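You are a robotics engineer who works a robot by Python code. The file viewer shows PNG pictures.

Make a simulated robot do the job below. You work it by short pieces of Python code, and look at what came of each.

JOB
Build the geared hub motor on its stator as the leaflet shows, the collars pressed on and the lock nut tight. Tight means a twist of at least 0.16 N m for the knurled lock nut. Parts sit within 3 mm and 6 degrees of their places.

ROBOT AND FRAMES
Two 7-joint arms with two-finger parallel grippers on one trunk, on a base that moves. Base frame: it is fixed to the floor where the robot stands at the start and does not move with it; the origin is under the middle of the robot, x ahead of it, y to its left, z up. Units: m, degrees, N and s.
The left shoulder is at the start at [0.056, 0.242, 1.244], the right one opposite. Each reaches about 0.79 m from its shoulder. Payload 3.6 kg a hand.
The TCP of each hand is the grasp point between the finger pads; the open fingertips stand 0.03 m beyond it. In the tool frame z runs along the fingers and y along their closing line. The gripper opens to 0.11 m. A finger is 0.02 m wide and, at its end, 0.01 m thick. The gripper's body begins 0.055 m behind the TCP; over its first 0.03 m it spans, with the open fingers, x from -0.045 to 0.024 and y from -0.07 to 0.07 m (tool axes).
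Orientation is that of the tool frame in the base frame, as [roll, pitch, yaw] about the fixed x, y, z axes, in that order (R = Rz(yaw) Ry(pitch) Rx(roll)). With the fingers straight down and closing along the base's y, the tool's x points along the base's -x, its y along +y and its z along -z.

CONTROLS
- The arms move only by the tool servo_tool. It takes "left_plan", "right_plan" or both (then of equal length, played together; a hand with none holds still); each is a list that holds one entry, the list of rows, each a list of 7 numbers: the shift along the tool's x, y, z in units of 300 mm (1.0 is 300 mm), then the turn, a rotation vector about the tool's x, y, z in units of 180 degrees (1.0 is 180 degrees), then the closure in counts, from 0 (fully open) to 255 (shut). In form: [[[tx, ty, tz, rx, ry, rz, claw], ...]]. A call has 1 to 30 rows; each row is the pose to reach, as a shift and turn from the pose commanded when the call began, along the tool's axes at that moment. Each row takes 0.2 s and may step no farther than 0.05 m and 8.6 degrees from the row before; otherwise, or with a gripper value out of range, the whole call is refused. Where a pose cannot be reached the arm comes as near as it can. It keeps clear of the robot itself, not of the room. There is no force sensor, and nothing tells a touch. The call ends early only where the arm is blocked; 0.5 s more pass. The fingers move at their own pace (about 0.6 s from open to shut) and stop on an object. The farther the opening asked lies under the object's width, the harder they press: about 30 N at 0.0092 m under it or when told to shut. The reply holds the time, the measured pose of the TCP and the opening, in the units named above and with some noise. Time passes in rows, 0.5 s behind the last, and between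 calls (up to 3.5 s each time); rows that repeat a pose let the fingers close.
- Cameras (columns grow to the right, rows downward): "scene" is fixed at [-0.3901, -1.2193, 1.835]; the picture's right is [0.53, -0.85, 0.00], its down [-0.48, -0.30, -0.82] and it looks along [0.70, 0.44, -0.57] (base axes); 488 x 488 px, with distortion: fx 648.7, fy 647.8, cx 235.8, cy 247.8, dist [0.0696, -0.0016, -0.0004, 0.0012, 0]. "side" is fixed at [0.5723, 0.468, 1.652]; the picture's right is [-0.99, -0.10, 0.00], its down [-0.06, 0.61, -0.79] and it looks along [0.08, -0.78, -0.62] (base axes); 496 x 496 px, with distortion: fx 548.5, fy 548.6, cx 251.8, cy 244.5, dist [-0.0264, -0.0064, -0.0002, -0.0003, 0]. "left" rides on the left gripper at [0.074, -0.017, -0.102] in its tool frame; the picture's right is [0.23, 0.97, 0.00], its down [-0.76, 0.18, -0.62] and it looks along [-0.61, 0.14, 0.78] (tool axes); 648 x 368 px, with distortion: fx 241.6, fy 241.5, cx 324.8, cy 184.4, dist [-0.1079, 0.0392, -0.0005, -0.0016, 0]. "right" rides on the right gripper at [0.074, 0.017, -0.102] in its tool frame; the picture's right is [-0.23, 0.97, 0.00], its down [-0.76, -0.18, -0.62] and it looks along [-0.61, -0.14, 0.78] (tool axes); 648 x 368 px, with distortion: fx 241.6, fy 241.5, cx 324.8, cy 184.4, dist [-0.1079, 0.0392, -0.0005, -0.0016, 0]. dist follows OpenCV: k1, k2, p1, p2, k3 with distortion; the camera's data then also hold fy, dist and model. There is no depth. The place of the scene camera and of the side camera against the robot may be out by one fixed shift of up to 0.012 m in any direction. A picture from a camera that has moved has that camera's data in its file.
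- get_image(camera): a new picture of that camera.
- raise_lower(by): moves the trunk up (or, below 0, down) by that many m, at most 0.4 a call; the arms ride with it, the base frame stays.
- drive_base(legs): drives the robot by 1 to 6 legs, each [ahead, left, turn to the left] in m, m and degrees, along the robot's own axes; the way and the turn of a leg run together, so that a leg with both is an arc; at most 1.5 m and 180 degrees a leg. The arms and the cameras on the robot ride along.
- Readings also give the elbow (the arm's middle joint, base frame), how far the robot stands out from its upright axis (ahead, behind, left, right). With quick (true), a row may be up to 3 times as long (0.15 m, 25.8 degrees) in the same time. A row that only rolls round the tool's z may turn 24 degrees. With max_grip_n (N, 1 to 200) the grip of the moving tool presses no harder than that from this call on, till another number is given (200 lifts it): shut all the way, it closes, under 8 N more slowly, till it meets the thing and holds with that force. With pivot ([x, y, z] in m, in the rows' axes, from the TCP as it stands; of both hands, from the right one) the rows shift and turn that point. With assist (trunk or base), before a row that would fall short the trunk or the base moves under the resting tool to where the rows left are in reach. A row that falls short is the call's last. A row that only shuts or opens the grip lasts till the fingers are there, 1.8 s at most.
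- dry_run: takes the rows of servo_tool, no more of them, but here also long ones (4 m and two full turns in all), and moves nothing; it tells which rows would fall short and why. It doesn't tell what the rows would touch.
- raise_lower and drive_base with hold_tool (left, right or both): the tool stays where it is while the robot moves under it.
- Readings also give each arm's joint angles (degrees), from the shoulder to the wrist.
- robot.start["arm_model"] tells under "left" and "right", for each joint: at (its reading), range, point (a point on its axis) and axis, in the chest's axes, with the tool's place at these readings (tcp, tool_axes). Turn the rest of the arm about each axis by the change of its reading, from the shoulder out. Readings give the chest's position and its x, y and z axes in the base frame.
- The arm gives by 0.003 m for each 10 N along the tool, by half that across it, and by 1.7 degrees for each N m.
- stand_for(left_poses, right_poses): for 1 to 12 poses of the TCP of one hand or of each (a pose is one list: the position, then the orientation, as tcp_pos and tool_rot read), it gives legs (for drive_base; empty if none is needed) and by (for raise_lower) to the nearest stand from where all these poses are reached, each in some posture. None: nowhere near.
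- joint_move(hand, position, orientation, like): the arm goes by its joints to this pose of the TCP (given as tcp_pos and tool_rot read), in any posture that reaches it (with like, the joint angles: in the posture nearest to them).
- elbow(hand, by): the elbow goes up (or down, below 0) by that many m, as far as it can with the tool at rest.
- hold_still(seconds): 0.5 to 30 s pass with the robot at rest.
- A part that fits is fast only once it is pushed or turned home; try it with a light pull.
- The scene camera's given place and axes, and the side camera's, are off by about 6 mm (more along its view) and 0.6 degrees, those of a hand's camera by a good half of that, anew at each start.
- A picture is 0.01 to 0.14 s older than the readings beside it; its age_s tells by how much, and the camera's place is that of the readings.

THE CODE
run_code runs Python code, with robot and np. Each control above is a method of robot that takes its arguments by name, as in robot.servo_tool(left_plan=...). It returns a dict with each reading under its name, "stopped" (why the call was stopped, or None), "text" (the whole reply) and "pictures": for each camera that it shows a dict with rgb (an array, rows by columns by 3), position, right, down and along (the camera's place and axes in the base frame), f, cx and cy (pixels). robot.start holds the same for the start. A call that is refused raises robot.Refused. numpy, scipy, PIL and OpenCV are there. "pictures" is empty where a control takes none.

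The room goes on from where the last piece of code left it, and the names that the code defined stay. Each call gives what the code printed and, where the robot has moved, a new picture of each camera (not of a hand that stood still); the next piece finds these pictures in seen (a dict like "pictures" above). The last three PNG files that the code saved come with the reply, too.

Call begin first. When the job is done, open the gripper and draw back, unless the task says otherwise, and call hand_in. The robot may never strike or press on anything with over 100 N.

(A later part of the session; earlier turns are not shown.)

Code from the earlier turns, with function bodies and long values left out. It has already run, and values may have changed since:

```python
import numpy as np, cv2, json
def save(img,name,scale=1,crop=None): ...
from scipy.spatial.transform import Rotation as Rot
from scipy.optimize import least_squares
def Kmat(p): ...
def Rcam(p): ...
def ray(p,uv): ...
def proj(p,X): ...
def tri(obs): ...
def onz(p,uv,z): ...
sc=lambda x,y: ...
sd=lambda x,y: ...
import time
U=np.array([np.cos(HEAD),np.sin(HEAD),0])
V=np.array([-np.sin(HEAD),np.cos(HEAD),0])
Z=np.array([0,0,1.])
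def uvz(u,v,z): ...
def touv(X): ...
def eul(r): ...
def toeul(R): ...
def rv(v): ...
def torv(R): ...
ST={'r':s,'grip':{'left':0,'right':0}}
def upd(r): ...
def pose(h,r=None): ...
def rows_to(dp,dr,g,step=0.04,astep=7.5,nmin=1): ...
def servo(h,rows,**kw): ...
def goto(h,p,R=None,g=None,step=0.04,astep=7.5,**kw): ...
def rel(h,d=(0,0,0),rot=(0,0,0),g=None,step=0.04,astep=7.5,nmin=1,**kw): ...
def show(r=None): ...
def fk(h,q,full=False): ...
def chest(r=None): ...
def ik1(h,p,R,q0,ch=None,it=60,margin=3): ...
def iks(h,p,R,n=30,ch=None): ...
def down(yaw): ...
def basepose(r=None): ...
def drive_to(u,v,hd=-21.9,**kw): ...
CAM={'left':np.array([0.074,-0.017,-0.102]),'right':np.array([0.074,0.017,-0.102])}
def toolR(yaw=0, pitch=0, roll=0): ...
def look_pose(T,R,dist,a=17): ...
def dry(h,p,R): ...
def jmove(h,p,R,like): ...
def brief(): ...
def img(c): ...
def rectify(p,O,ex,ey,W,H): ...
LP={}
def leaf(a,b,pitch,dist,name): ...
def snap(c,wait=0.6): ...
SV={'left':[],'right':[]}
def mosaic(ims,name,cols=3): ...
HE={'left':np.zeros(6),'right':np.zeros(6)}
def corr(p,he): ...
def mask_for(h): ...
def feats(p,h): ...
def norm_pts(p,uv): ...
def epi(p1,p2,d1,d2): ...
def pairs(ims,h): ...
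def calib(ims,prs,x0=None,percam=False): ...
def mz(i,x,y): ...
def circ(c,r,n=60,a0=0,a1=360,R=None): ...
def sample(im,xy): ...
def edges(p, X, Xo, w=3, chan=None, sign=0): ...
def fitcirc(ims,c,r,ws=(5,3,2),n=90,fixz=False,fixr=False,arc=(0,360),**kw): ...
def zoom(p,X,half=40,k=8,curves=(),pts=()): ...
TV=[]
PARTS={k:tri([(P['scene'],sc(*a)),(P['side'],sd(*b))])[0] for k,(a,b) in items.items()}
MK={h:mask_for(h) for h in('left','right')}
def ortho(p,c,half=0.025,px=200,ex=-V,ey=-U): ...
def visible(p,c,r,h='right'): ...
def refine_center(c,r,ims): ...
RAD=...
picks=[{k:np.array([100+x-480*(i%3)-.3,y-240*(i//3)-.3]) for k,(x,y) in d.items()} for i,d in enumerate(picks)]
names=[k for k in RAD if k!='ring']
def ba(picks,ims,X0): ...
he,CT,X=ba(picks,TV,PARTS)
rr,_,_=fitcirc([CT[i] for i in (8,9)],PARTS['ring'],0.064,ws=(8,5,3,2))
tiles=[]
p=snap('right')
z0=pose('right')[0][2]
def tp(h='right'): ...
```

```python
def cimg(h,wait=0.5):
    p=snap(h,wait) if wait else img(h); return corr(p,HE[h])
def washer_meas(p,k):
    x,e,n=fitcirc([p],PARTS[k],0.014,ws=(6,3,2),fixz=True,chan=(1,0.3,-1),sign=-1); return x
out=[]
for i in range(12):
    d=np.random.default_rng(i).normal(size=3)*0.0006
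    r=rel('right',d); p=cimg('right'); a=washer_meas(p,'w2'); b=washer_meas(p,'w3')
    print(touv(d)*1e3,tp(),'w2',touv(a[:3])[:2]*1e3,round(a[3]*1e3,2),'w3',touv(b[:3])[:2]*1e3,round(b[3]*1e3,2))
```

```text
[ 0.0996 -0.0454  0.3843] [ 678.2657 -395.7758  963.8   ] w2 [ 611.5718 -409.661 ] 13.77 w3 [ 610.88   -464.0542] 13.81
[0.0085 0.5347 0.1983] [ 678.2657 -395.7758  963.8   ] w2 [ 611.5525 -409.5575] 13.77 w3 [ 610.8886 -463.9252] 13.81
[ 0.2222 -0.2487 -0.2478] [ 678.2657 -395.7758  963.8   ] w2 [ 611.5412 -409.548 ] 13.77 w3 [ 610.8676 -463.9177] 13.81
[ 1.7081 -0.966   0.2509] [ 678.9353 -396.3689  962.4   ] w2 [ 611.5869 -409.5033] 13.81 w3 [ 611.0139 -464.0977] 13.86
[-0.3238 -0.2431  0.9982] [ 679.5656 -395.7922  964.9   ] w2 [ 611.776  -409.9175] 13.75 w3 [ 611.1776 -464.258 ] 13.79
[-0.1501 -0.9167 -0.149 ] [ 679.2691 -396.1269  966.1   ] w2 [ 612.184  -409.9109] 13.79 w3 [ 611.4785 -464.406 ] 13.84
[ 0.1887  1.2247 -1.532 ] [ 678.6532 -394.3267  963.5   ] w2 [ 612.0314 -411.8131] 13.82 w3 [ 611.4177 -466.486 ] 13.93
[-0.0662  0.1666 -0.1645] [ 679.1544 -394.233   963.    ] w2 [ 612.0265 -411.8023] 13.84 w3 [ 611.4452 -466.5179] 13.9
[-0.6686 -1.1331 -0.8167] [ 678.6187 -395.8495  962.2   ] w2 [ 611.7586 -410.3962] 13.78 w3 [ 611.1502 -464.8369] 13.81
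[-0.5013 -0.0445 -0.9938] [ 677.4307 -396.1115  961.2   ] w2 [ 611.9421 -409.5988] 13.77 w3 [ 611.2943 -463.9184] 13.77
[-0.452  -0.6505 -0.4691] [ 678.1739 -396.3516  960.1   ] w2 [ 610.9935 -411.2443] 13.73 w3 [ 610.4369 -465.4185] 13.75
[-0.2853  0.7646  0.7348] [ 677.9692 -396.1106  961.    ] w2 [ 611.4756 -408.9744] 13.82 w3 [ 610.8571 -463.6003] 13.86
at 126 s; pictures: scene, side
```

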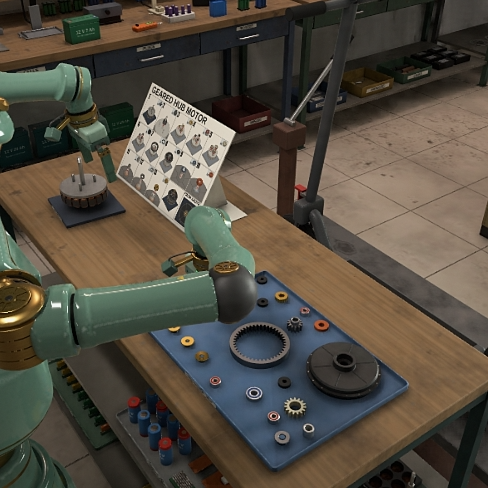

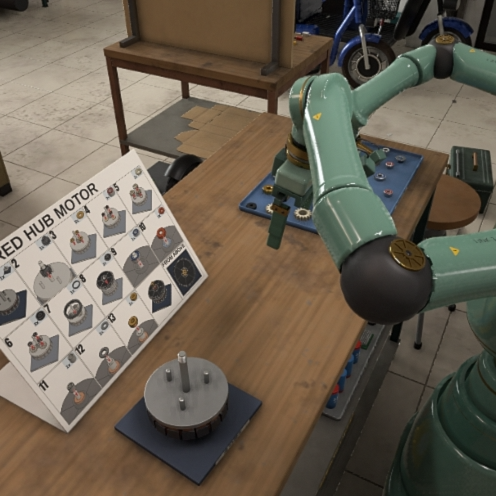

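```python
ref=cimg('right'); cum=np.zeros(3); t0=tp()
W={k:washer_meas(ref,k) for k in('w2','w3')}
def seen_shift(p):
    q=dict(ref); q['rgb']=p['rgb']
    def one(k):
        x,e,n=fitcirc([q],W[k][:3],W[k][3],ws=(8,4,2),fixz=True,chan=(1,0.3,-1),sign=-1); return -touv(x[:3]-W[k][:3])[:2]*1e3
    return (one('w2')+one('w3'))/2
for i,d in enumerate([0.0005*V]*6+[-0.0005*V]*8+[0.0005*U]*6+[-0.0005*U]*6):
    r=rel('right',d); cum+=d; p=cimg('right')
    print('cmd',(touv(cum)*1e3).round(1),'tcp',(tp()-t0).round(1),'cam',(touv(p['position']-ref['position'])*1e3).round(1),'rot',touv(torv(Rcam(p)@Rcam(ref).T)).round(2),'seen',seen_shift(p).round(2))
```

```text
cmd [-0.   0.5  0. ] tcp [-0.6  0.5 -1.8] cam [-0.3  0.6 -0.9] rot [ 0.07 -0.11  0.01] seen [-0.38  0.89]
cmd [-0.  1.  0.] tcp [-0.   1.7  1.1] cam [0.1 0.8 0.1] rot [-0.04 -0.03  0.03] seen [-0.11  1.24]
cmd [0.  1.5 0. ] tcp [-0.   1.7  1.1] cam [ 0.1  0.8 -0. ] rot [-0.04 -0.02  0.02] seen [-0.14  1.22]
cmd [-0.  2.  0.] tcp [-1.1  1.3  0.1] cam [0.7 0.1 0. ] rot [ 0.04  0.04 -0.  ] seen [-0.42  1.72]
cmd [-0.   2.5  0. ] tcp [-0.   2.5  0.1] cam [ 0.5  1.9 -0.3] rot [ 0.07 -0.02  0.04] seen [-0.45  2.66]
cmd [-0.  3.  0.] tcp [0.5 2.5 0.7] cam [1.  2.  0.2] rot [ 0.07 -0.02  0.03] seen [0.17 2.57]
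cmd [-0.   2.5  0. ] tcp [0.5 2.5 0.6] cam [1.  2.  0.2] rot [ 0.07 -0.02  0.03] seen [0.09 2.59]
cmd [-0.  2.  0.] tcp [-0.1  2.2 -0.5] cam [ 1.8  1.2 -0.6] rot [ 0.02 -0.04 -0.  ] seen [-0.  2.]
cmd [0.  1.5 0. ] tcp [-0.1  2.2 -0.4] cam [ 1.9  1.3 -0.6] rot [ 0.01 -0.05 -0.  ] seen [0.02 2.  ]
cmd [0. 1. 0.] tcp [-0.5  0.5  0.7] cam [-0.1 -0.2  0.7] rot [ 0.03 -0.06  0.  ] seen [-0.05  1.07]
cmd [0.  0.5 0. ] tcp [ 0.8  0.7 -0.4] cam [ 0.5 -0.  -0.5] rot [0.11 0.   0.05] seen [-0.17  0.51]
cmd [ 0. -0.  0.] tcp [ 0.8  0.7 -0.4] cam [ 0.5 -0.  -0.5] rot [ 0.11 -0.    0.05] seen [-0.13  0.53]
cmd [ 0.  -0.5  0. ] tcp [-0.5 -0.5  0.4] cam [-0.6 -0.1  0.3] rot [ 0.05 -0.05 -0.05] seen [-0.21 -0.42]
cmd [ 0. -1.  0.] tcp [-0.5 -0.5  0.4] cam [-0.6 -0.1  0.3] rot [ 0.05 -0.05 -0.05] seen [-0.22 -0.41]
cmd [ 0.5 -1.   0. ] tcp [ 1.4 -0.2 -0.1] cam [ 0.2 -2.2 -0.1] rot [ 0.11 -0.04  0.01] seen [ 0.27 -0.1 ]
cmd [ 1. -1.  0.] tcp [ 0.9 -0.6 -0.2] cam [ 1.9 -1.7  0.6] rot [ 0.05  0.02 -0.02] seen [ 1.13 -0.92]
cmd [ 1.5 -1.   0. ] tcp [ 1.1 -0.5  0.3] cam [ 2.3 -1.6  0.4] rot [ 0.08  0.03 -0.08] seen [ 1.62 -0.59]
cmd [ 2. -1.  0.] tcp [ 1.6 -0.5 -0.2] cam [ 2.8 -1.5 -0.1] rot [ 0.08  0.03 -0.08] seen [ 2.12 -0.33]
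cmd [ 2.5 -1.   0. ] tcp [ 1.8 -0.5 -0.8] cam [ 2.8 -1.4  0.6] rot [ 0.09 -0.03 -0.02] seen [ 2.61 -0.41]
cmd [ 3. -1.  0.] tcp [ 1.8 -0.6 -0.8] cam [ 2.8 -1.4  0.5] rot [ 0.09 -0.03 -0.03] seen [ 2.57 -0.43]
cmd [ 2.5 -1.   0. ] tcp [ 1.8 -0.6 -0.8] cam [ 2.8 -1.4  0.5] rot [ 0.09 -0.03 -0.03] seen [ 2.59 -0.45]
cmd [ 2. -1.  0.] tcp [ 0.7 -1.3  1.3] cam [ 1.2 -2.2  1.8] rot [ 0.13  0.01 -0.04] seen [ 1.7  -1.61]
cmd [ 1.5 -1.   0. ] tcp [ 0.3 -1.4 -0.2] cam [ 0.6 -2.9  0.7] rot [ 0.13 -0.02  0.05] seen [ 0.7  -1.61]
cmd [ 1. -1.  0.] tcp [ 1.5 -1.2  0.8] cam [ 0.6 -0.9  2.1] rot [-0.06  0.02 -0.01] seen [ 0.48 -1.08]
cmd [ 0.5 -1.   0. ] tcp [-0.3 -2.3  0.6] cam [-0.1 -2.3  0.3] rot [0.03 0.04 0.04] seen [-0.47 -1.07]
cmd [-0. -1.  0.] tcp [-0.3 -2.3  0.7] cam [ 0.  -2.2  0.3] rot [0.03 0.03 0.04] seen [-0.43 -1.07]
at 151 s; pictures: scene, side
```

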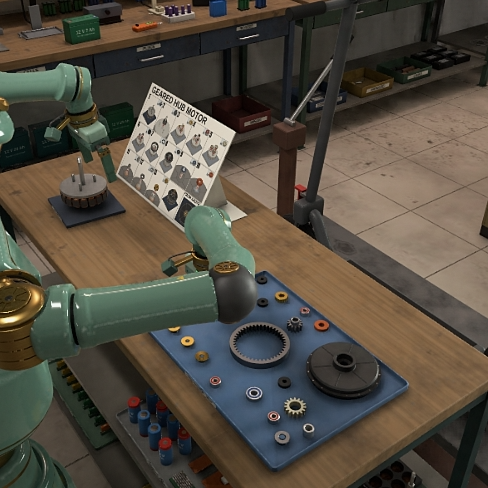

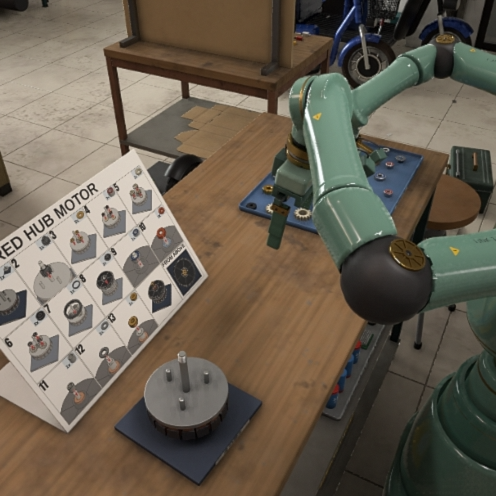

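```python
def gcount(gap): return float(np.clip(255*(1-gap/0.11),0,255))
def grip(h,g,n=2,**kw): return servo(h,[[0,0,0,0,0,0,g]]*n,**kw)
goto('right',uvz(0.68,-0.42,1.0),toolR(0,0))
FV=[]
for gap in (0.02,0.04,0.07,0.11):
    r=grip('right',gcount(gap)); p=snap('right'); FV.append(p); print(gap,ST['r']['right_finger_gap'])
CR={'right':dict(position=np.array([0.074,0.017,-0.102])),'left':dict(position=np.array([0.074,-0.017,-0.102]))}
def toolcam(h,ims):
    Rs=[];ts=[]
    for p in ims:
        t,R=pose(h,p['rd']); Rs.append(R.T@Rcam(p)); ts.append(R.T@(p['position']-t))
    Rm=Rot.from_matrix(np.array(Rs)).mean().as_matrix(); print(np.mean(ts,0),np.std(ts,0),Rm.T)
    q={k:v for k,v in ims[0].items() if k not in('rgb','rd')}; q['position']=np.mean(ts,0); q['right'],q['down'],q['along']=Rm.T; return q
TC={'right':toolcam('right',TV+FV),'left':toolcam('left',SV['left']+list(LP.values()))}
tiles=[]
for p in FV:
    q=corr(TC['right'],HE['right']); q['rgb']=p['rgb']; g=p['rd']['right_finger_gap']/2
    for sg in(-1,1):
        tiles.append(zoom(q,[0,sg*g,0.02],24,8,[[[x,sg*g,z] for x in(-0.01,0.01) for z in (0.03,0.02,0.01,0)]]))
mosaic(tiles,'a.png',4)
```

```text
0.02 0.02
0.04 0.0397
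0.07 0.0702
0.11 0.1098
[ 0.0738  0.0174 -0.1017] [0.0005 0.001  0.0007] [[-0.2279  0.9737 -0.0006]
 [-0.7616 -0.1787 -0.6229]
 [-0.6066 -0.1415  0.7823]]
[ 0.0746 -0.017  -0.1009] [0.0008 0.0008 0.001 ] [[ 0.2268  0.974   0.0001]
 [-0.7619  0.1774 -0.6229]
 [-0.6067  0.1412  0.7823]]
at 158 s; pictures: scene, right, side, a.png
```

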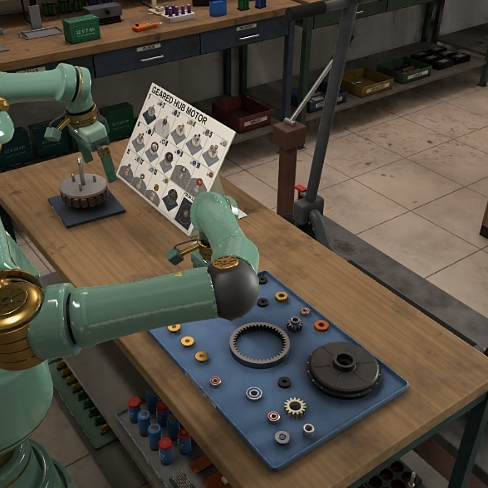

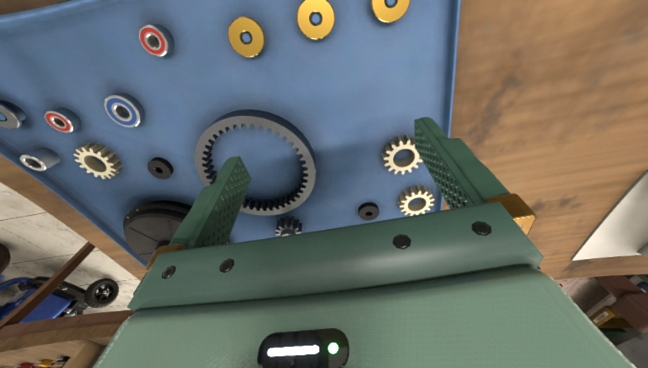

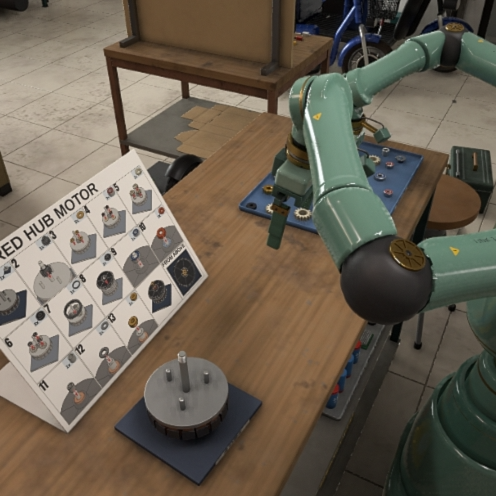

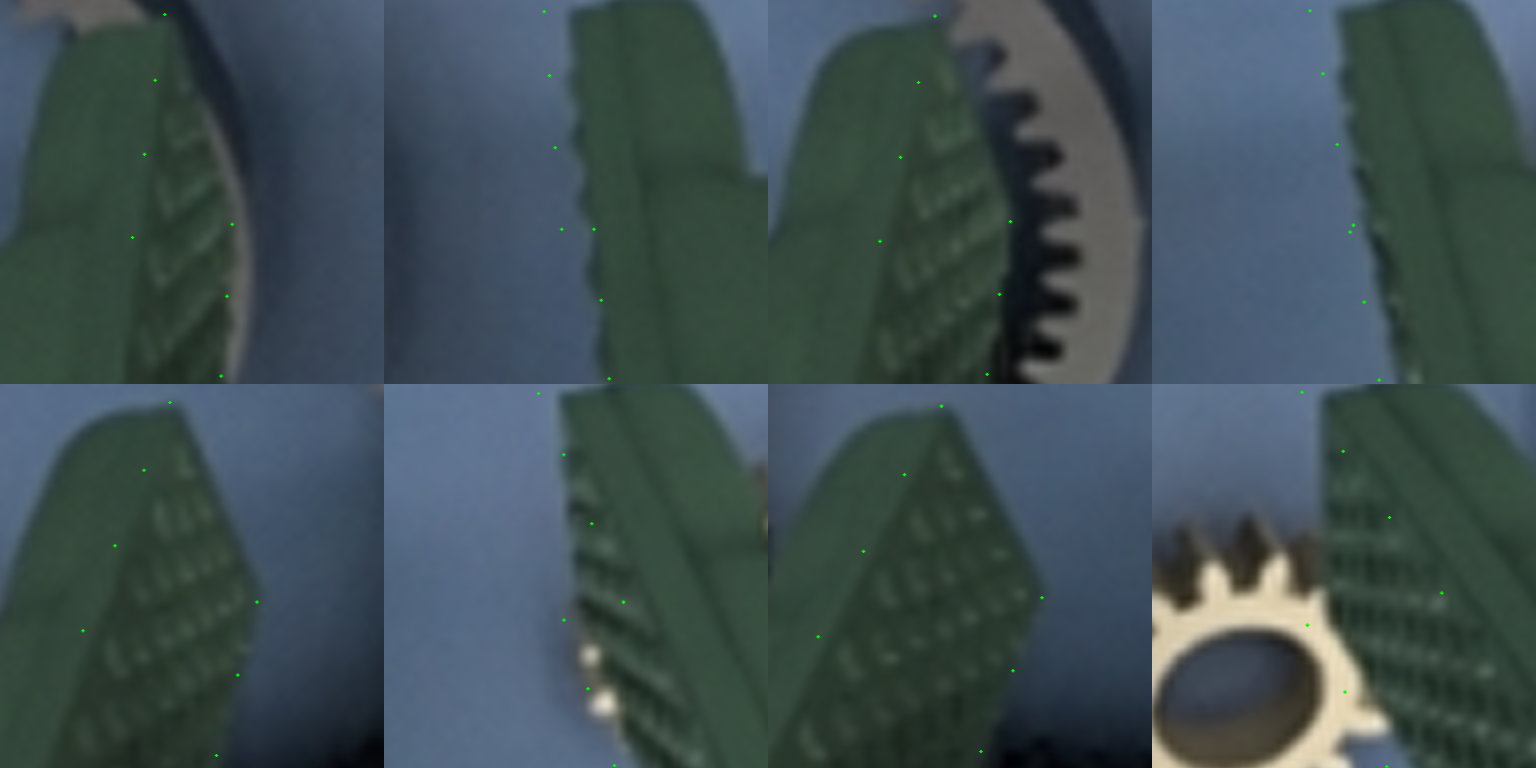

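```python
HE['right']=np.r_[-0.0004,-0.0018,-0.0019,HE['right'][3:]]
for h in TC: TC[h]['position']=CAM[h].copy()
def campose(h,t,R,base):
    q=dict(base); c=TC[h]; q['position']=t+R@c['position']; q['right'],q['down'],q['along']=(R@Rcam(c)).T; return q
def fuse(h,p):
    t,R=pose(h,p['rd']); a=campose(h,t,R,p); q=dict(p); q['position']=(a['position']+p['position'])/2
    q['right'],q['down'],q['along']=Rot.from_matrix([Rcam(a),Rcam(p)]).mean().as_matrix().T; q['hand']=h; return q
def cimg(h,wait=0.5):
    p=snap(h,wait) if wait else img(h); return corr(fuse(h,p),HE[h])
def tcam(p):
    q=corr(TC[p['hand']],HE[p['hand']]); q['rgb']=p['rgb']; q['hand']=p['hand']; return q
def toolpose(p):
    c=tcam(p); R=Rcam(p)@Rcam(c).T; return p['position']-R@c['position'],R
b,_=basepose()
p=img('side'); save(zoom(p,(400,400),(100,100),4,[circ(b+z*Z,0.2,80) for z in(0.3,0.5,0.7)]+[[uvz(0.495,v,0.88) for v in np.linspace(-0.8,0.4,80)]]),'a.png')
p=CT[2]; save(zoom(p,(520,100),(128,100),4,[circ(b+z*Z,0.2,80) for z in(0.3,0.5,0.7)]+[[uvz(0.495,v,0.88) for v in np.linspace(-0.6,-0.2,80)]]),'b.png')
print([touv(onz(p,uv,0.878)) for uv in((507,10),(497,70),(484,130))])
print(robot.stand_for(right_poses=[list(uvz(0.88,-0.48,0.915))+list(toeul(toolR(0,0)))])['text'])
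```

```text
[array([ 0.5042, -0.5625,  0.878 ]), array([ 0.5035, -0.5175,  0.878 ]), array([ 0.5063, -0.4584,  0.878 ])]
legs: [[0.0, 0.0, 30.0]]
by: -0.1
at 158 s; pictures: scene, side, a.png, b.png
```

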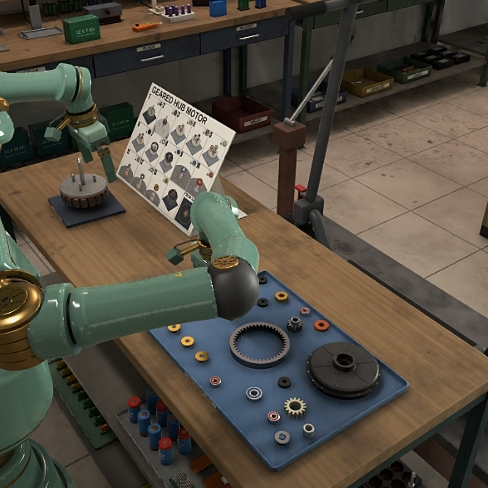

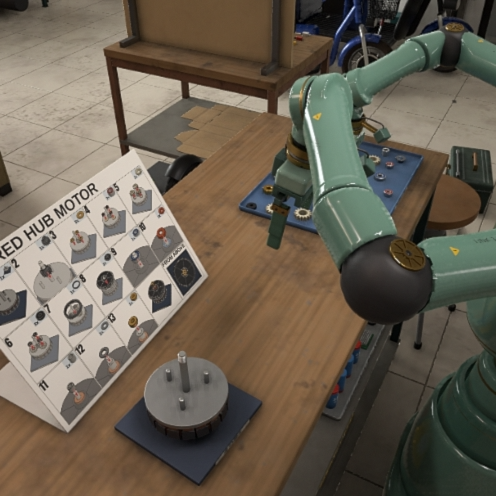

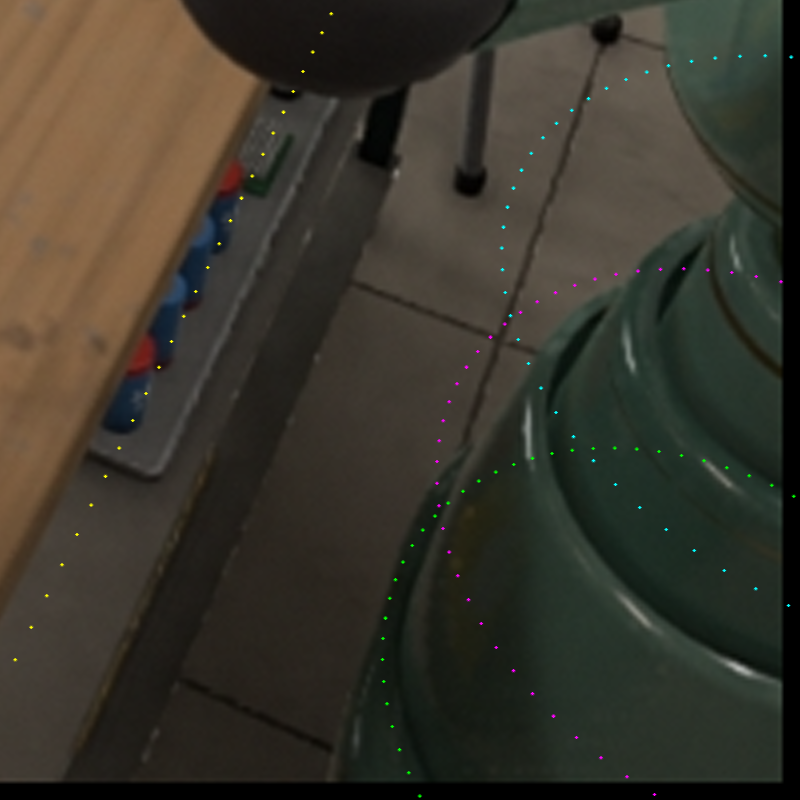

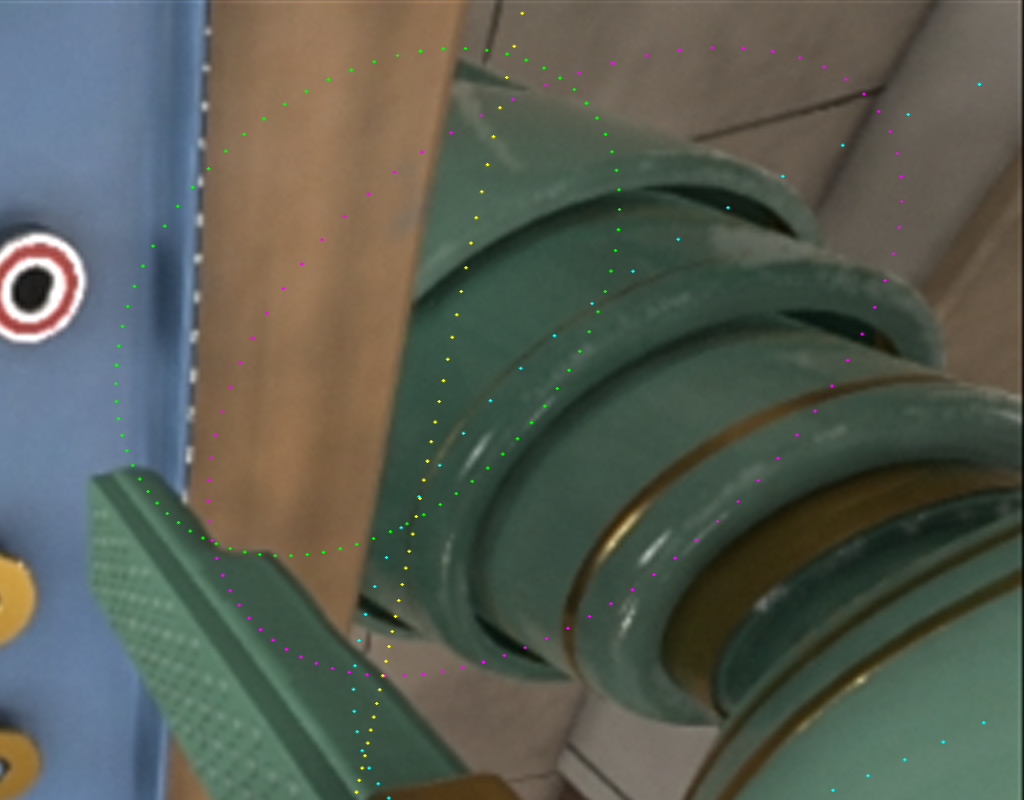

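```python
HD=-1.9
goto('right',uvz(0.66,-0.50,1.13),toolR(0,0))
r=drive_to(0.19,0.33,HD); brief()
SC=np.array([0.7278,-0.0334,0.955])
RV=[]
for yaw,pitch,du,dv,z in ((0,0,0,0,1.10),(0,0,0,0,1.04),(60,0,0,0,1.04),(120,0,0,0,1.04),(170,0,0,0,1.04),(90,0,0,0,1.10),(90,25,0,-0.05,1.08),(0,30,-0.05,0,1.08),(-50,20,-0.02,0.02,1.08),(-50,0,0,0,1.04)):
    r=goto('right',np.r_[SC[:2],z]+uvz(du,dv,0),toolR(yaw,pitch)); p=snap('right'); RV.append(fuse('right',p))
    print(yaw,pitch,touv(pose('right')[0]),ST['r']['right_joint angles'],[v for k,v in r.items() if 'reach' in k])
    if any('reach' in k for k in r): break
mosaic([cv2.resize(p['rgb'][0:220,200:450],None,fx=2,fy=2,interpolation=cv2.INTER_CUBIC) for p in RV],'a.png',4)
```

```text
base uv [0.1881 0.3316 0.    ] -2.4
left uvz [0.5181 0.7312 1.1495] rot [-180.0, 10.1, 177.5] gap 0.1102 [118.8, 58.8, -89.3, 116.1, 140.0, -119.2, 98.3] elb [0.254  0.8773 1.2686]
right uvz [0.7049 0.2791 1.1305] rot [-180.0, 0.2, 177.3] gap 0.1098 [123.7, 45.8, -102.4, 103.8, 145.6, -112.5, 93.5] elb [0.6063 0.005  1.2991]
base [0.1881 0.3316 0.    ] -2.4 chest [0.2359 0.3482 1.2028] t 163.7
0 0 [0.688  0.2391 1.1   ] [125.3, 53.8, -107.6, 113.0, 140.6, -107.2, 110.1] []
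0 0 [0.6875 0.2419 1.039 ] [117.2, 54.2, -108.5, 115.0, 130.2, -100.4, 108.8] []
60 0 [0.6867 0.2393 1.0401] [108.5, 56.0, -97.6, 115.2, 130.3, -107.0, 52.4] []
120 0 [0.688  0.2421 1.0395] [100.2, 55.7, -87.5, 114.9, 131.1, -114.7, -3.1] []
170 0 [0.688  0.2401 1.041 ] [93.4, 55.1, -78.9, 114.8, 132.9, -121.9, -49.0] []
90 0 [0.6868 0.2404 1.0996] [115.3, 54.8, -95.0, 113.0, 141.6, -116.2, 26.8] []
90 25 [0.6891 0.1915 1.0809] [100.8, 77.4, -83.5, 118.2, 134.7, -91.1, -3.2] []
0 30 [0.6488 0.2301 1.079 ] [111.6, 66.9, -92.8, 143.8, 105.7, -104.7, 112.4] ['row 11 (row 11: joint 4 at its end (1 is at the shoulder); short by 0.004 m and 3.0 degrees)']
at 183 s; pictures: scene, right, left, side, a.png
```

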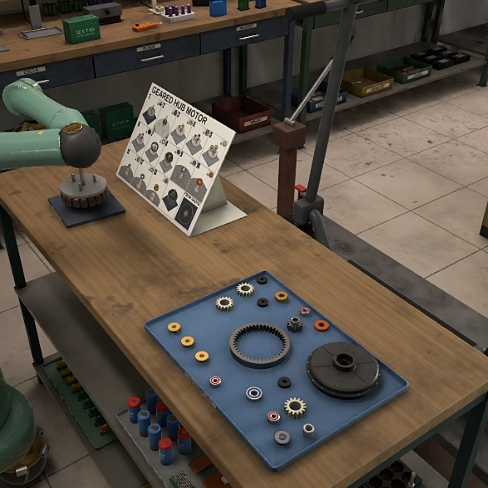

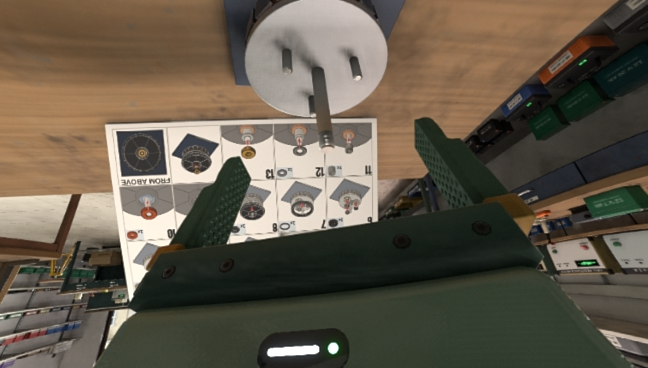

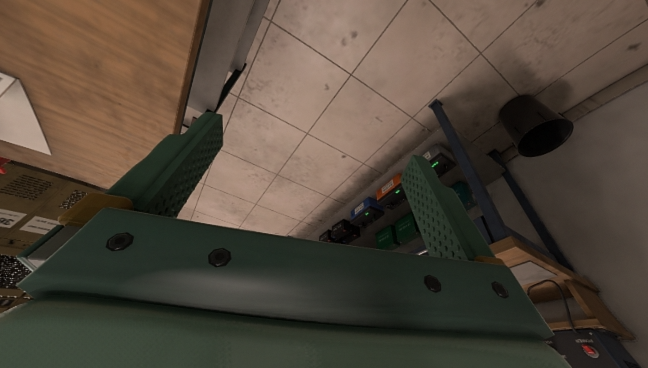

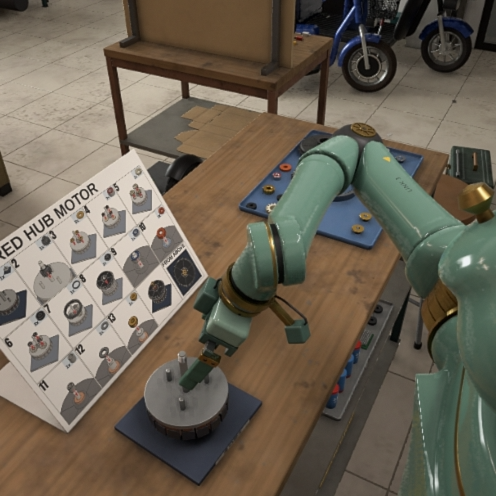

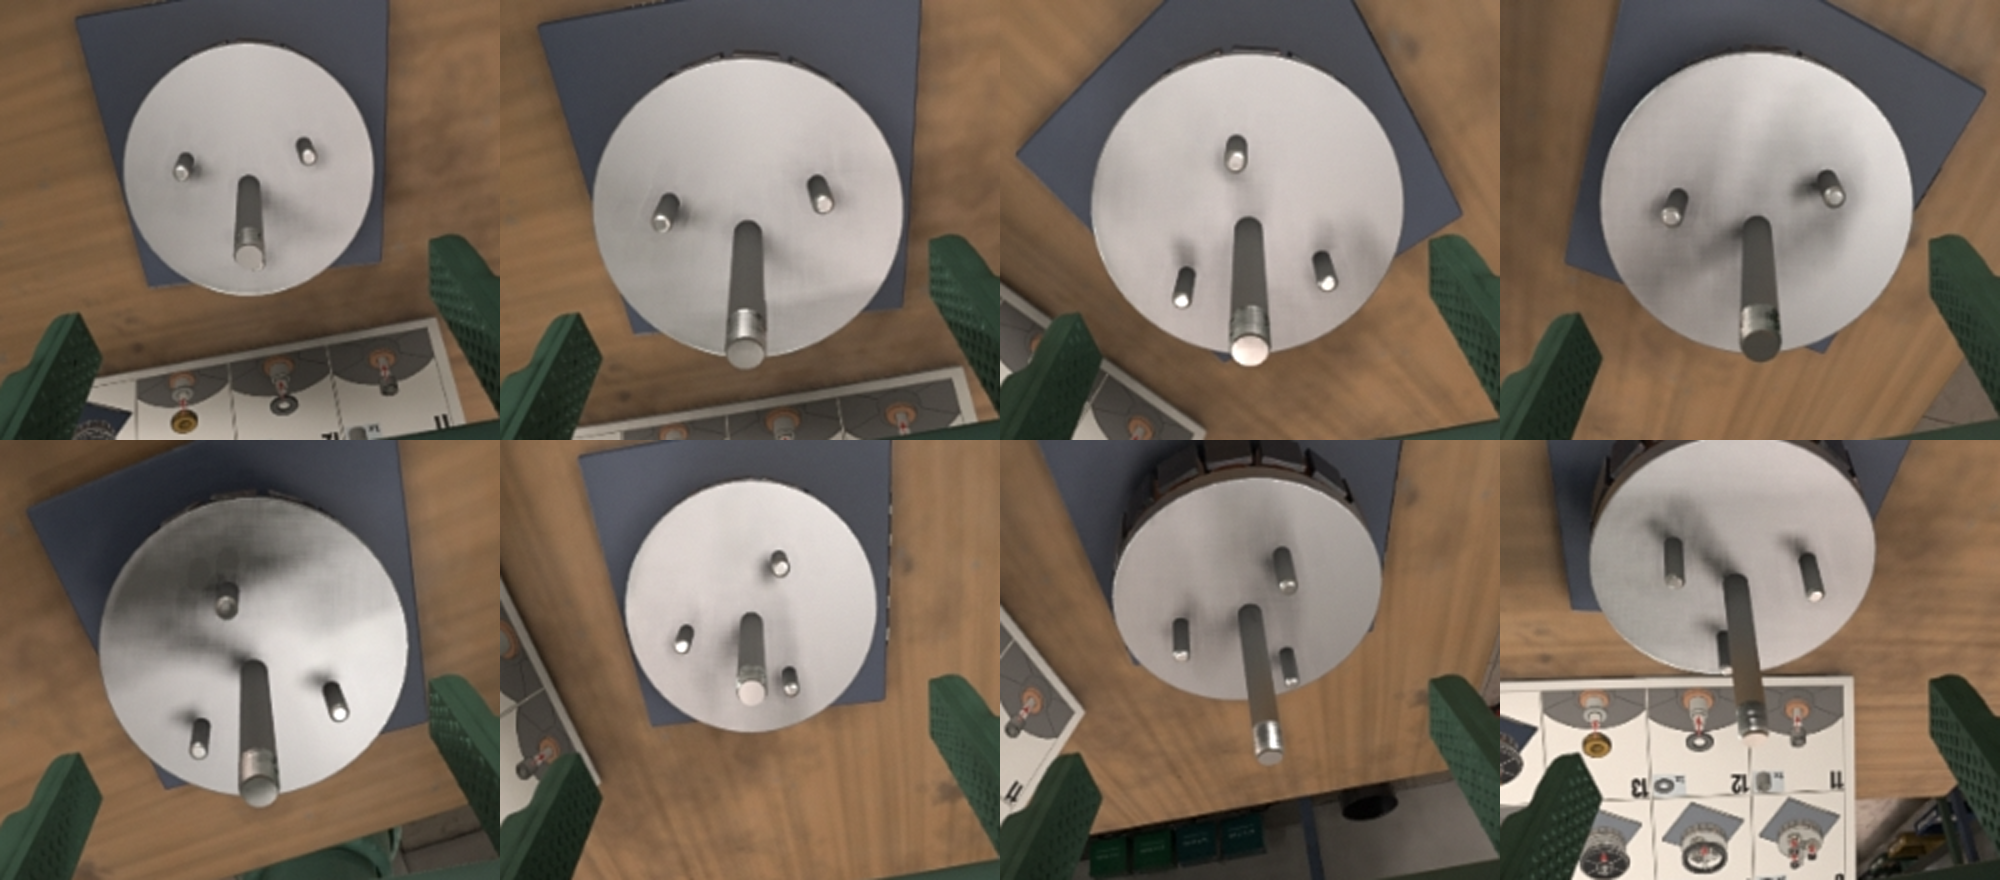

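```python
goto('right',np.r_[SC[:2],1.13],toolR(20,0))
def sil(cam,c,r,z0,z1,parts='sbt',n=14):
    # outline pieces of an upright cylinder as seen from cam: sides, near bottom arc, far top arc
    d=cam[:2]-np.array(c[:2]); ph=np.degrees(np.arctan2(d[1],d[0])); al=np.degrees(np.arccos(min(r/np.linalg.norm(d),0.99))); out=[]
    C=lambda z:np.array([c[0],c[1],z])
    if 's' in parts:
        for sg in(-1,1):
            a=np.radians(ph+sg*al); e=np.array([np.cos(a),np.sin(a),0]); X=np.array([C(z) for z in np.linspace(z0,z1,n)])+r*e; out.append((X,X+0.0005*e))
    if 'b' in parts: out.append((circ(C(z0),r,n,ph-al+10,ph+al-10),circ(C(z0),r+.0005,n,ph-al+10,ph+al-10)))
    if 't' in parts: out.append((circ(C(z1),r,n,ph+al+10,ph+350-al),circ(C(z1),r+.0005,n,ph+al+10,ph+350-al)))
    if 'T' in parts: out.append((circ(C(z1),r,n),circ(C(z1),r+.0005,n)))
    return out
def hidden(cam,X,cyls,eps=0.0012):
    t=np.linspace(0,1,120)[None,:,None]; D=cam-X; L=np.linalg.norm(D,axis=1,keepdims=True); Q=X[:,None]+(D/L)[:,None]*(0.004+t*0.11); h=np.zeros(len(X),bool)
    for c,r,z0,z1 in cyls:
        h|=((np.linalg.norm(Q[...,:2]-np.array(c[:2]),axis=-1)<r+eps)&(Q[...,2]>z0)&(Q[...,2]<z1+eps)).any(1)
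    return h
STP=dict(x=SC[0],y=SC[1],z=0.955,R=0.0646,pc=0.034,ph=-5.8-21.9,pr=0.004,pz=0.022,sr=0.006,sz=0.084)
def pin(k,m=None):
    m=m or STP; a=np.radians(m['ph']+{'C':0,'B':120,'A':240}[k]); return np.array([m['x']+m['pc']*np.cos(a),m['y']+m['pc']*np.sin(a),m['z']])
def stator_curves(cam,m):
    c=np.array([m['x'],m['y'],m['z']]); out=[('plate',circ(c,m['R'],90),circ(c,m['R']+.001,90))]
    for k in 'ABC':
        out+=[(k,)+x for x in sil(cam,pin(k,m),m['pr'],m['z']+0.002,m['z']+m['pz']-0.005,'s',8)+sil(cam,pin(k,m),m['pr'],m['z'],m['z']+m['pz'],'b',8)]
    out+=[('S',)+x for x in sil(cam,c,m['sr'],m['z']+0.003,m['z']+m['sz']-0.018,'s',24)+sil(cam,c,m['sr'],m['z'],m['z']+m['sz'],'b',10)]
    return out
def stator_cyls(m): 
    d={k:(pin(k,m),m['pr'],m['z'],m['z']+m['pz']) for k in 'ABC'}; d['S']=([m['x'],m['y']],m['sr'],m['z'],m['z']+m['sz']); return d
def find_edges(p,curves,cyls,w,mask=None):
    E=[]
    for nm,X,Xo in curves:
        e,n,ok,g=edges(p,X,Xo,w); ok&=~hidden(p['position'],X,[v for k,v in cyls.items() if k!=nm])
        if mask is not None: ok&=mask[np.clip(e[:,1].astype(int),0,367),np.clip(e[:,0].astype(int),0,647)]>0
        E.append((e,n,ok))
    return E
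def edge_res(p,curves,E):
    X=np.concatenate([c[1] for c in curves]); e=np.concatenate([x[0] for x in E]);n=np.concatenate([x[1] for x in E]);ok=np.concatenate([x[2] for x in E])
    return np.sum((proj(p,X)-e)*n,1)[ok]
def stator_ba(ims,h,keys,he0,hesig,ws=(5,3,2)):
    n=len(ims); m=dict(STP); sc_=np.array([1e3 if k=='ph' else 1 for k in keys])
    x=np.r_[he0,np.zeros(6*n),np.array([m[k] for k in keys])/sc_]
    def un(x):
        mm=dict(m); mm.update(zip(keys,x[6+6*n:]*sc_)); return mm,[corr(corr(p,x[:6]),x[6+6*i:12+6*i]) for i,p in enumerate(ims)]
    for w in ws:
        mm,cs=un(x); E=[find_edges(c,stator_curves(c['position'],mm),stator_cyls(mm),w,MK[h]) for c in cs]
        def res(x):
            mm,cs=un(x); e=np.concatenate([edge_res(c,stator_curves(c['position'],mm),Ei) for c,Ei in zip(cs,E)])
            e=np.sign(e)*np.sqrt(0.09*np.log1p(e*e/0.09))/0.5
            return np.r_[e,(x[:6]-he0)/hesig,(x[6:6+6*n].reshape(-1,6)/np.array([.0005]*3+[.0008]*3)).ravel()]
        sol=least_squares(res,x,x_scale=1e-3,max_nfev=12);x=sol.x
    mm,cs=un(x); e=np.concatenate([edge_res(c,stator_curves(c['position'],mm),Ei) for c,Ei in zip(cs,E)])
    print('med',np.median(abs(e)),'he',x[:3]*1e3,np.degrees(x[3:6]),'sd',np.sqrt(np.diag(np.linalg.inv(sol.jac.T@sol.jac)))[:6]*1e3); print({k:round(float(v),5) for k,v in mm.items()}); print(x[6:6+6*n].reshape(-1,6)*1e3)
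    return x[:6],mm,cs
t=time.time()
he,mm,cs=stator_ba(RV,'right',['x','y','z','R','pc','ph','pr','sr'],HE['right'],np.array([.003]*3+[.006]*3)); print(time.time()-t)
mosaic([zoom(c,[mm['x'],mm['y'],mm['z']+0.02],85,4,[np.concatenate([x[1] for x in stator_curves(c['position'],mm)]),np.concatenate([circ(pin(k,mm)+mm['pz']*Z,0.004,10) for k in 'ABC']+[circ([mm['x'],mm['y'],mm['z']+mm['sz']],0.006,12)])]) for c in [cs[i] for i in (1,2,4,6)]],'a.png',2)
```

```text
med 0.10665567748512804 he [-0.9312 -0.3908 -4.9665] [0.052  0.0655 0.0994] sd [0.3691 0.7963 1.3718 1.6297 2.048  2.1323]
{'x': 0.72672, 'y': -0.03449, 'z': 0.95389, 'R': 0.06409, 'pc': 0.03397, 'ph': -28.03492, 'pr': 0.00392, 'pz': 0.022, 'sr': 0.00585, 'sz': 0.084}
[[ 0.0902 -0.6116  0.6691  0.4115 -0.1434 -0.1068]
 [-0.5898  0.0087 -0.0602  0.2465 -0.257  -0.035 ]
 [ 0.4241  0.3036  0.393  -0.2487  0.0155 -0.0831]
 [ 0.1498 -0.1547 -0.6743 -0.0607  0.182   0.1119]
 [-0.3189 -0.1088 -0.0133  0.09    0.2137  0.052 ]
 [ 0.0172  0.3049  0.2012 -0.4029  0.1022  0.0197]
 [-0.02   -0.2228 -0.3496  0.0216 -0.1033 -0.0862]
 [ 0.2349  0.5204 -0.2508 -0.0668  0.0727  0.1727]]
17.97829842567444
at 185 s; pictures: scene, right, side, a.png
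```

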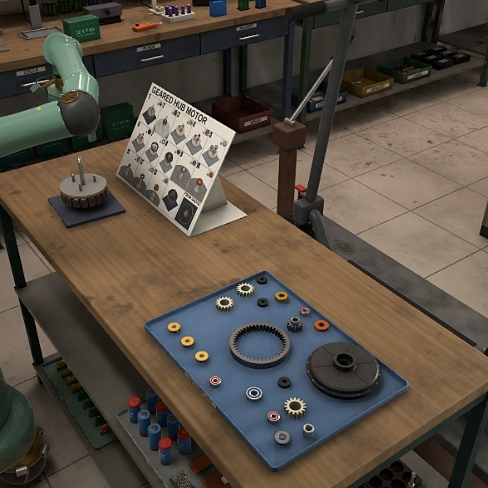

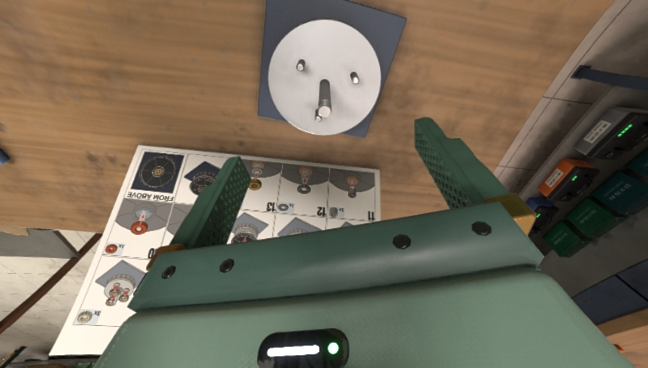

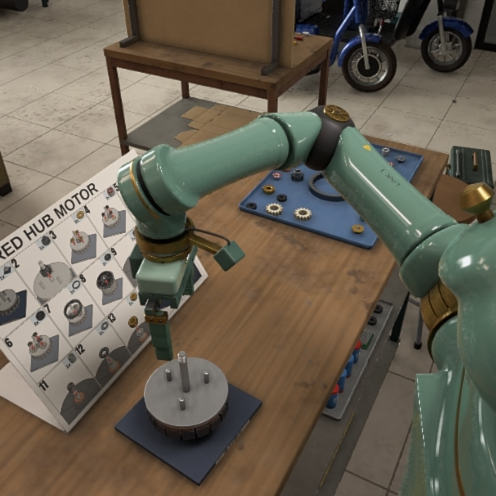

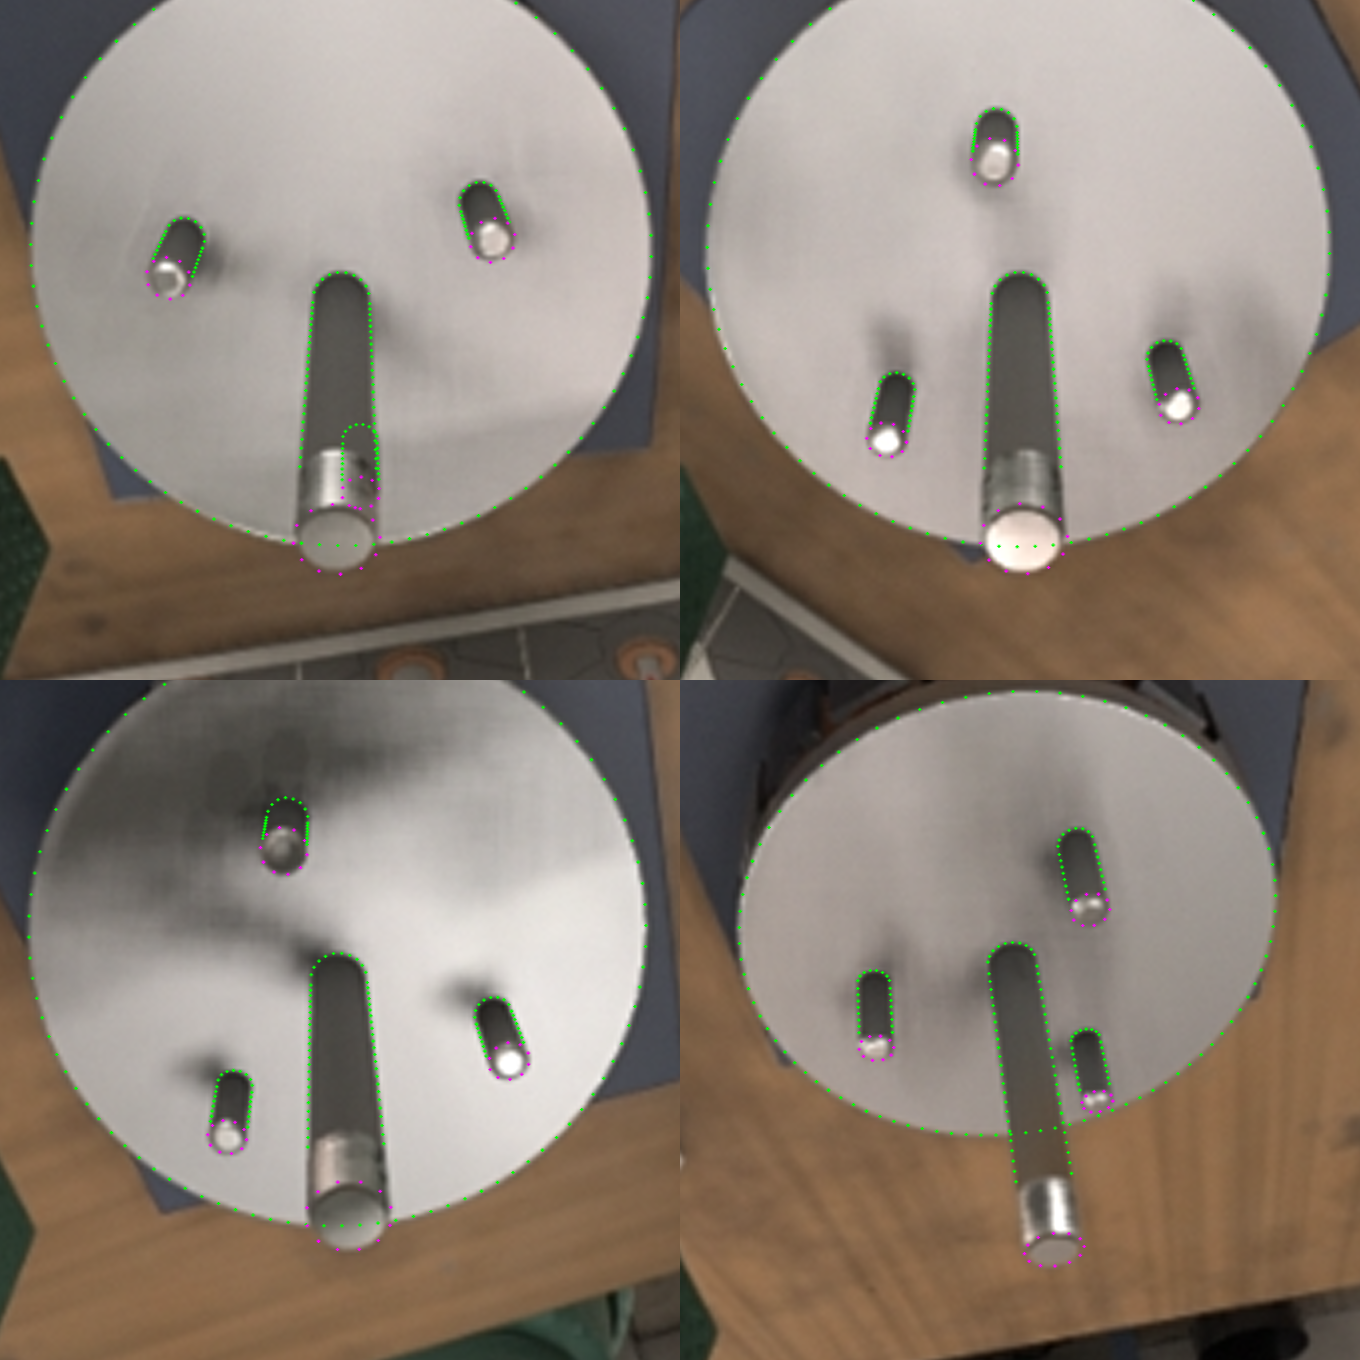

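```python
HE_old=np.r_[0.0007621,-0.0016375,-0.0018639,HE['right'][3:]]
q_old=corr(TC['right'],HE_old); q_old['position']=q_old['position']+np.array([-0.0002,0.0004,0.0003])
obsF=[]
tile=[(170,19),(570-384,13),(941-768,20),(1338-1152,11),(177,405-384),(561-384,396-384),(948-768,408-384),(1323-1152,396-384)]
for i,p in enumerate(FV):
    g=p['rd']['right_finger_gap']/2
    for j,sg in enumerate((-1,1)):
        c=proj(q_old,[0,sg*g,0.02])[0]; uv=c+(np.array(tile[2*i+j])-192)/8; obsF.append((np.array([0.01,sg*g,0.03]),uv))
qn=corr(TC['right'],he)
for X,uv in obsF: print(X,uv-proj(qn,X)[0],onz(qn,uv,0.03)*1e3)
print(qn['position'])
HE['right']=he; STP.update(mm); STP.update(pr=0.004,sr=0.006); SC=np.array([STP['x'],STP['y'],STP['z']]); print(touv(SC))
CT=[corr(fuse('right',p),he) for p in TV]
for k in names:
    X,e=tri([(CT[i],d[k]) for i,d in enumerate(picks) if k in d]); PARTS[k]=X; print(k,touv(X),e)
```

```text
[ 0.01 -0.01  0.03] [-1.9219  1.9012] [  8.9879 -11.5427  30.    ]
[0.01 0.01 0.03] [1.3148 1.3764] [ 8.8956 10.6081 30.    ]
[ 0.01   -0.0198  0.03  ] [-2.0983  1.8814] [  9.0219 -21.567   30.    ]
[0.01   0.0198 0.03  ] [1.9738 1.2025] [ 8.9309 20.9065 30.    ]
[ 0.01   -0.0351  0.03  ] [-2.3702  1.7417] [  9.1518 -37.0692  30.    ]
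[0.01   0.0351 0.03  ] [1.9185 1.4006] [ 8.8221 36.1582 30.    ]
[ 0.01   -0.0549  0.03  ] [-2.8464  1.7088] [  9.2405 -57.3382  30.    ]
[0.01   0.0549 0.03  ] [2.6134 1.4215] [ 8.7347 56.4575 30.    ]
[ 0.0775  0.0169 -0.1056]
[0.6871 0.2391 0.9539]
w1 [ 0.6105 -0.3555  0.8959] [0.3, 0.5]
w2 [ 0.6109 -0.4102  0.8948] [1.1, 1.7, 1.1]
w3 [ 0.6102 -0.4652  0.8957] [1.2, 1.9, 2.0, 1.1]
b1 [ 0.5938 -0.5369  0.8948] [0.7, 1.6, 0.6]
b2 [ 0.6308 -0.6742  0.895 ] [1.3, 0.6, 1.3, 0.8]
b3 [ 0.8784 -0.4807  0.8956] [1.9, 0.8, 0.6, 1.0, 1.1, 1.8, 0.5]
blue [ 0.637  -0.6069  0.8943] [1.6, 0.5, 1.0, 0.7, 0.5]
washer [ 0.6131 -0.7209  0.8944] [0.7, 0.5, 0.5, 0.8]
spacer [ 0.6613 -0.7363  0.9017] [1.2, 0.7, 1.0, 0.9]
g1 [ 0.7473 -0.3529  0.8942] [0.4, 0.3, 1.0, 1.4]
g2 [ 0.8167 -0.3384  0.8947] [0.8, 0.9]
g3 [ 0.6782 -0.6791  0.8949] [1.9, 0.3, 2.4, 1.8, 0.3, 0.8]
c1 [ 0.8747 -0.3287  0.8897] [0.5, 0.3, 0.4, 0.5]
c2 [ 0.823  -0.3974  0.89  ] [1.8, 1.1, 0.8, 0.9, 0.7]
c3 [ 0.7051 -0.6158  0.8899] [1.0, 0.4, 1.5, 0.8, 0.9, 0.6]
seal [ 0.8783 -0.5358  0.8909] [1.1, 0.7, 1.6, 0.7, 1.4, 1.1, 1.0]
sun [ 0.8299 -0.5033  0.9056] [1.9, 1.8, 0.6, 0.3, 1.1, 1.4, 1.9]
nut [ 0.8674 -0.4106  0.8971] [0.5, 0.5, 0.7, 2.2, 1.4, 1.2]
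cover [ 0.8172 -0.6668  0.9215] [1.1, 2.6, 1.8]
at 185 s; pictures: none, as the robot has not moved
```

```python
FLOOR=0.8843
r=drive_to(0.19,-0.33,HD)
k='sun'; c=PARTS[k]; IM=[]
for yaw in (90,45,0):
    r=goto('right',np.r_[c[:2],0.965],toolR(yaw,0),g=gcount(0.05)); IM.append(cimg('right'))
brief()
mosaic([zoom(p,c-0.008*Z,40,8,[circ(c+0.002*Z,0.01,24)]) for p in IM],'a.png',3)
```

```text
base uv [ 0.1912 -0.3238  0.    ] -2.6
left uvz [0.5188 0.0709 1.1492] rot [179.9, 10.1, 177.4] gap 0.1102 [119.3, 58.8, -89.3, 116.1, 140.5, -119.5, 98.5] elb [0.258  0.2203 1.2697]
right uvz [ 0.8283 -0.5037  0.9649] rot [179.8, 0.3, 158.1] gap 0.0505 [90.3, 54.5, -86.5, 80.8, 118.8, -104.4, 78.5] elb [ 0.6063 -0.6896  1.1742]
base [ 0.1912 -0.3235  0.    ] -2.6 chest [ 0.2363 -0.3116  1.2009] t 196.8
at 197 s; pictures: scene, right, left, side, a.png
```

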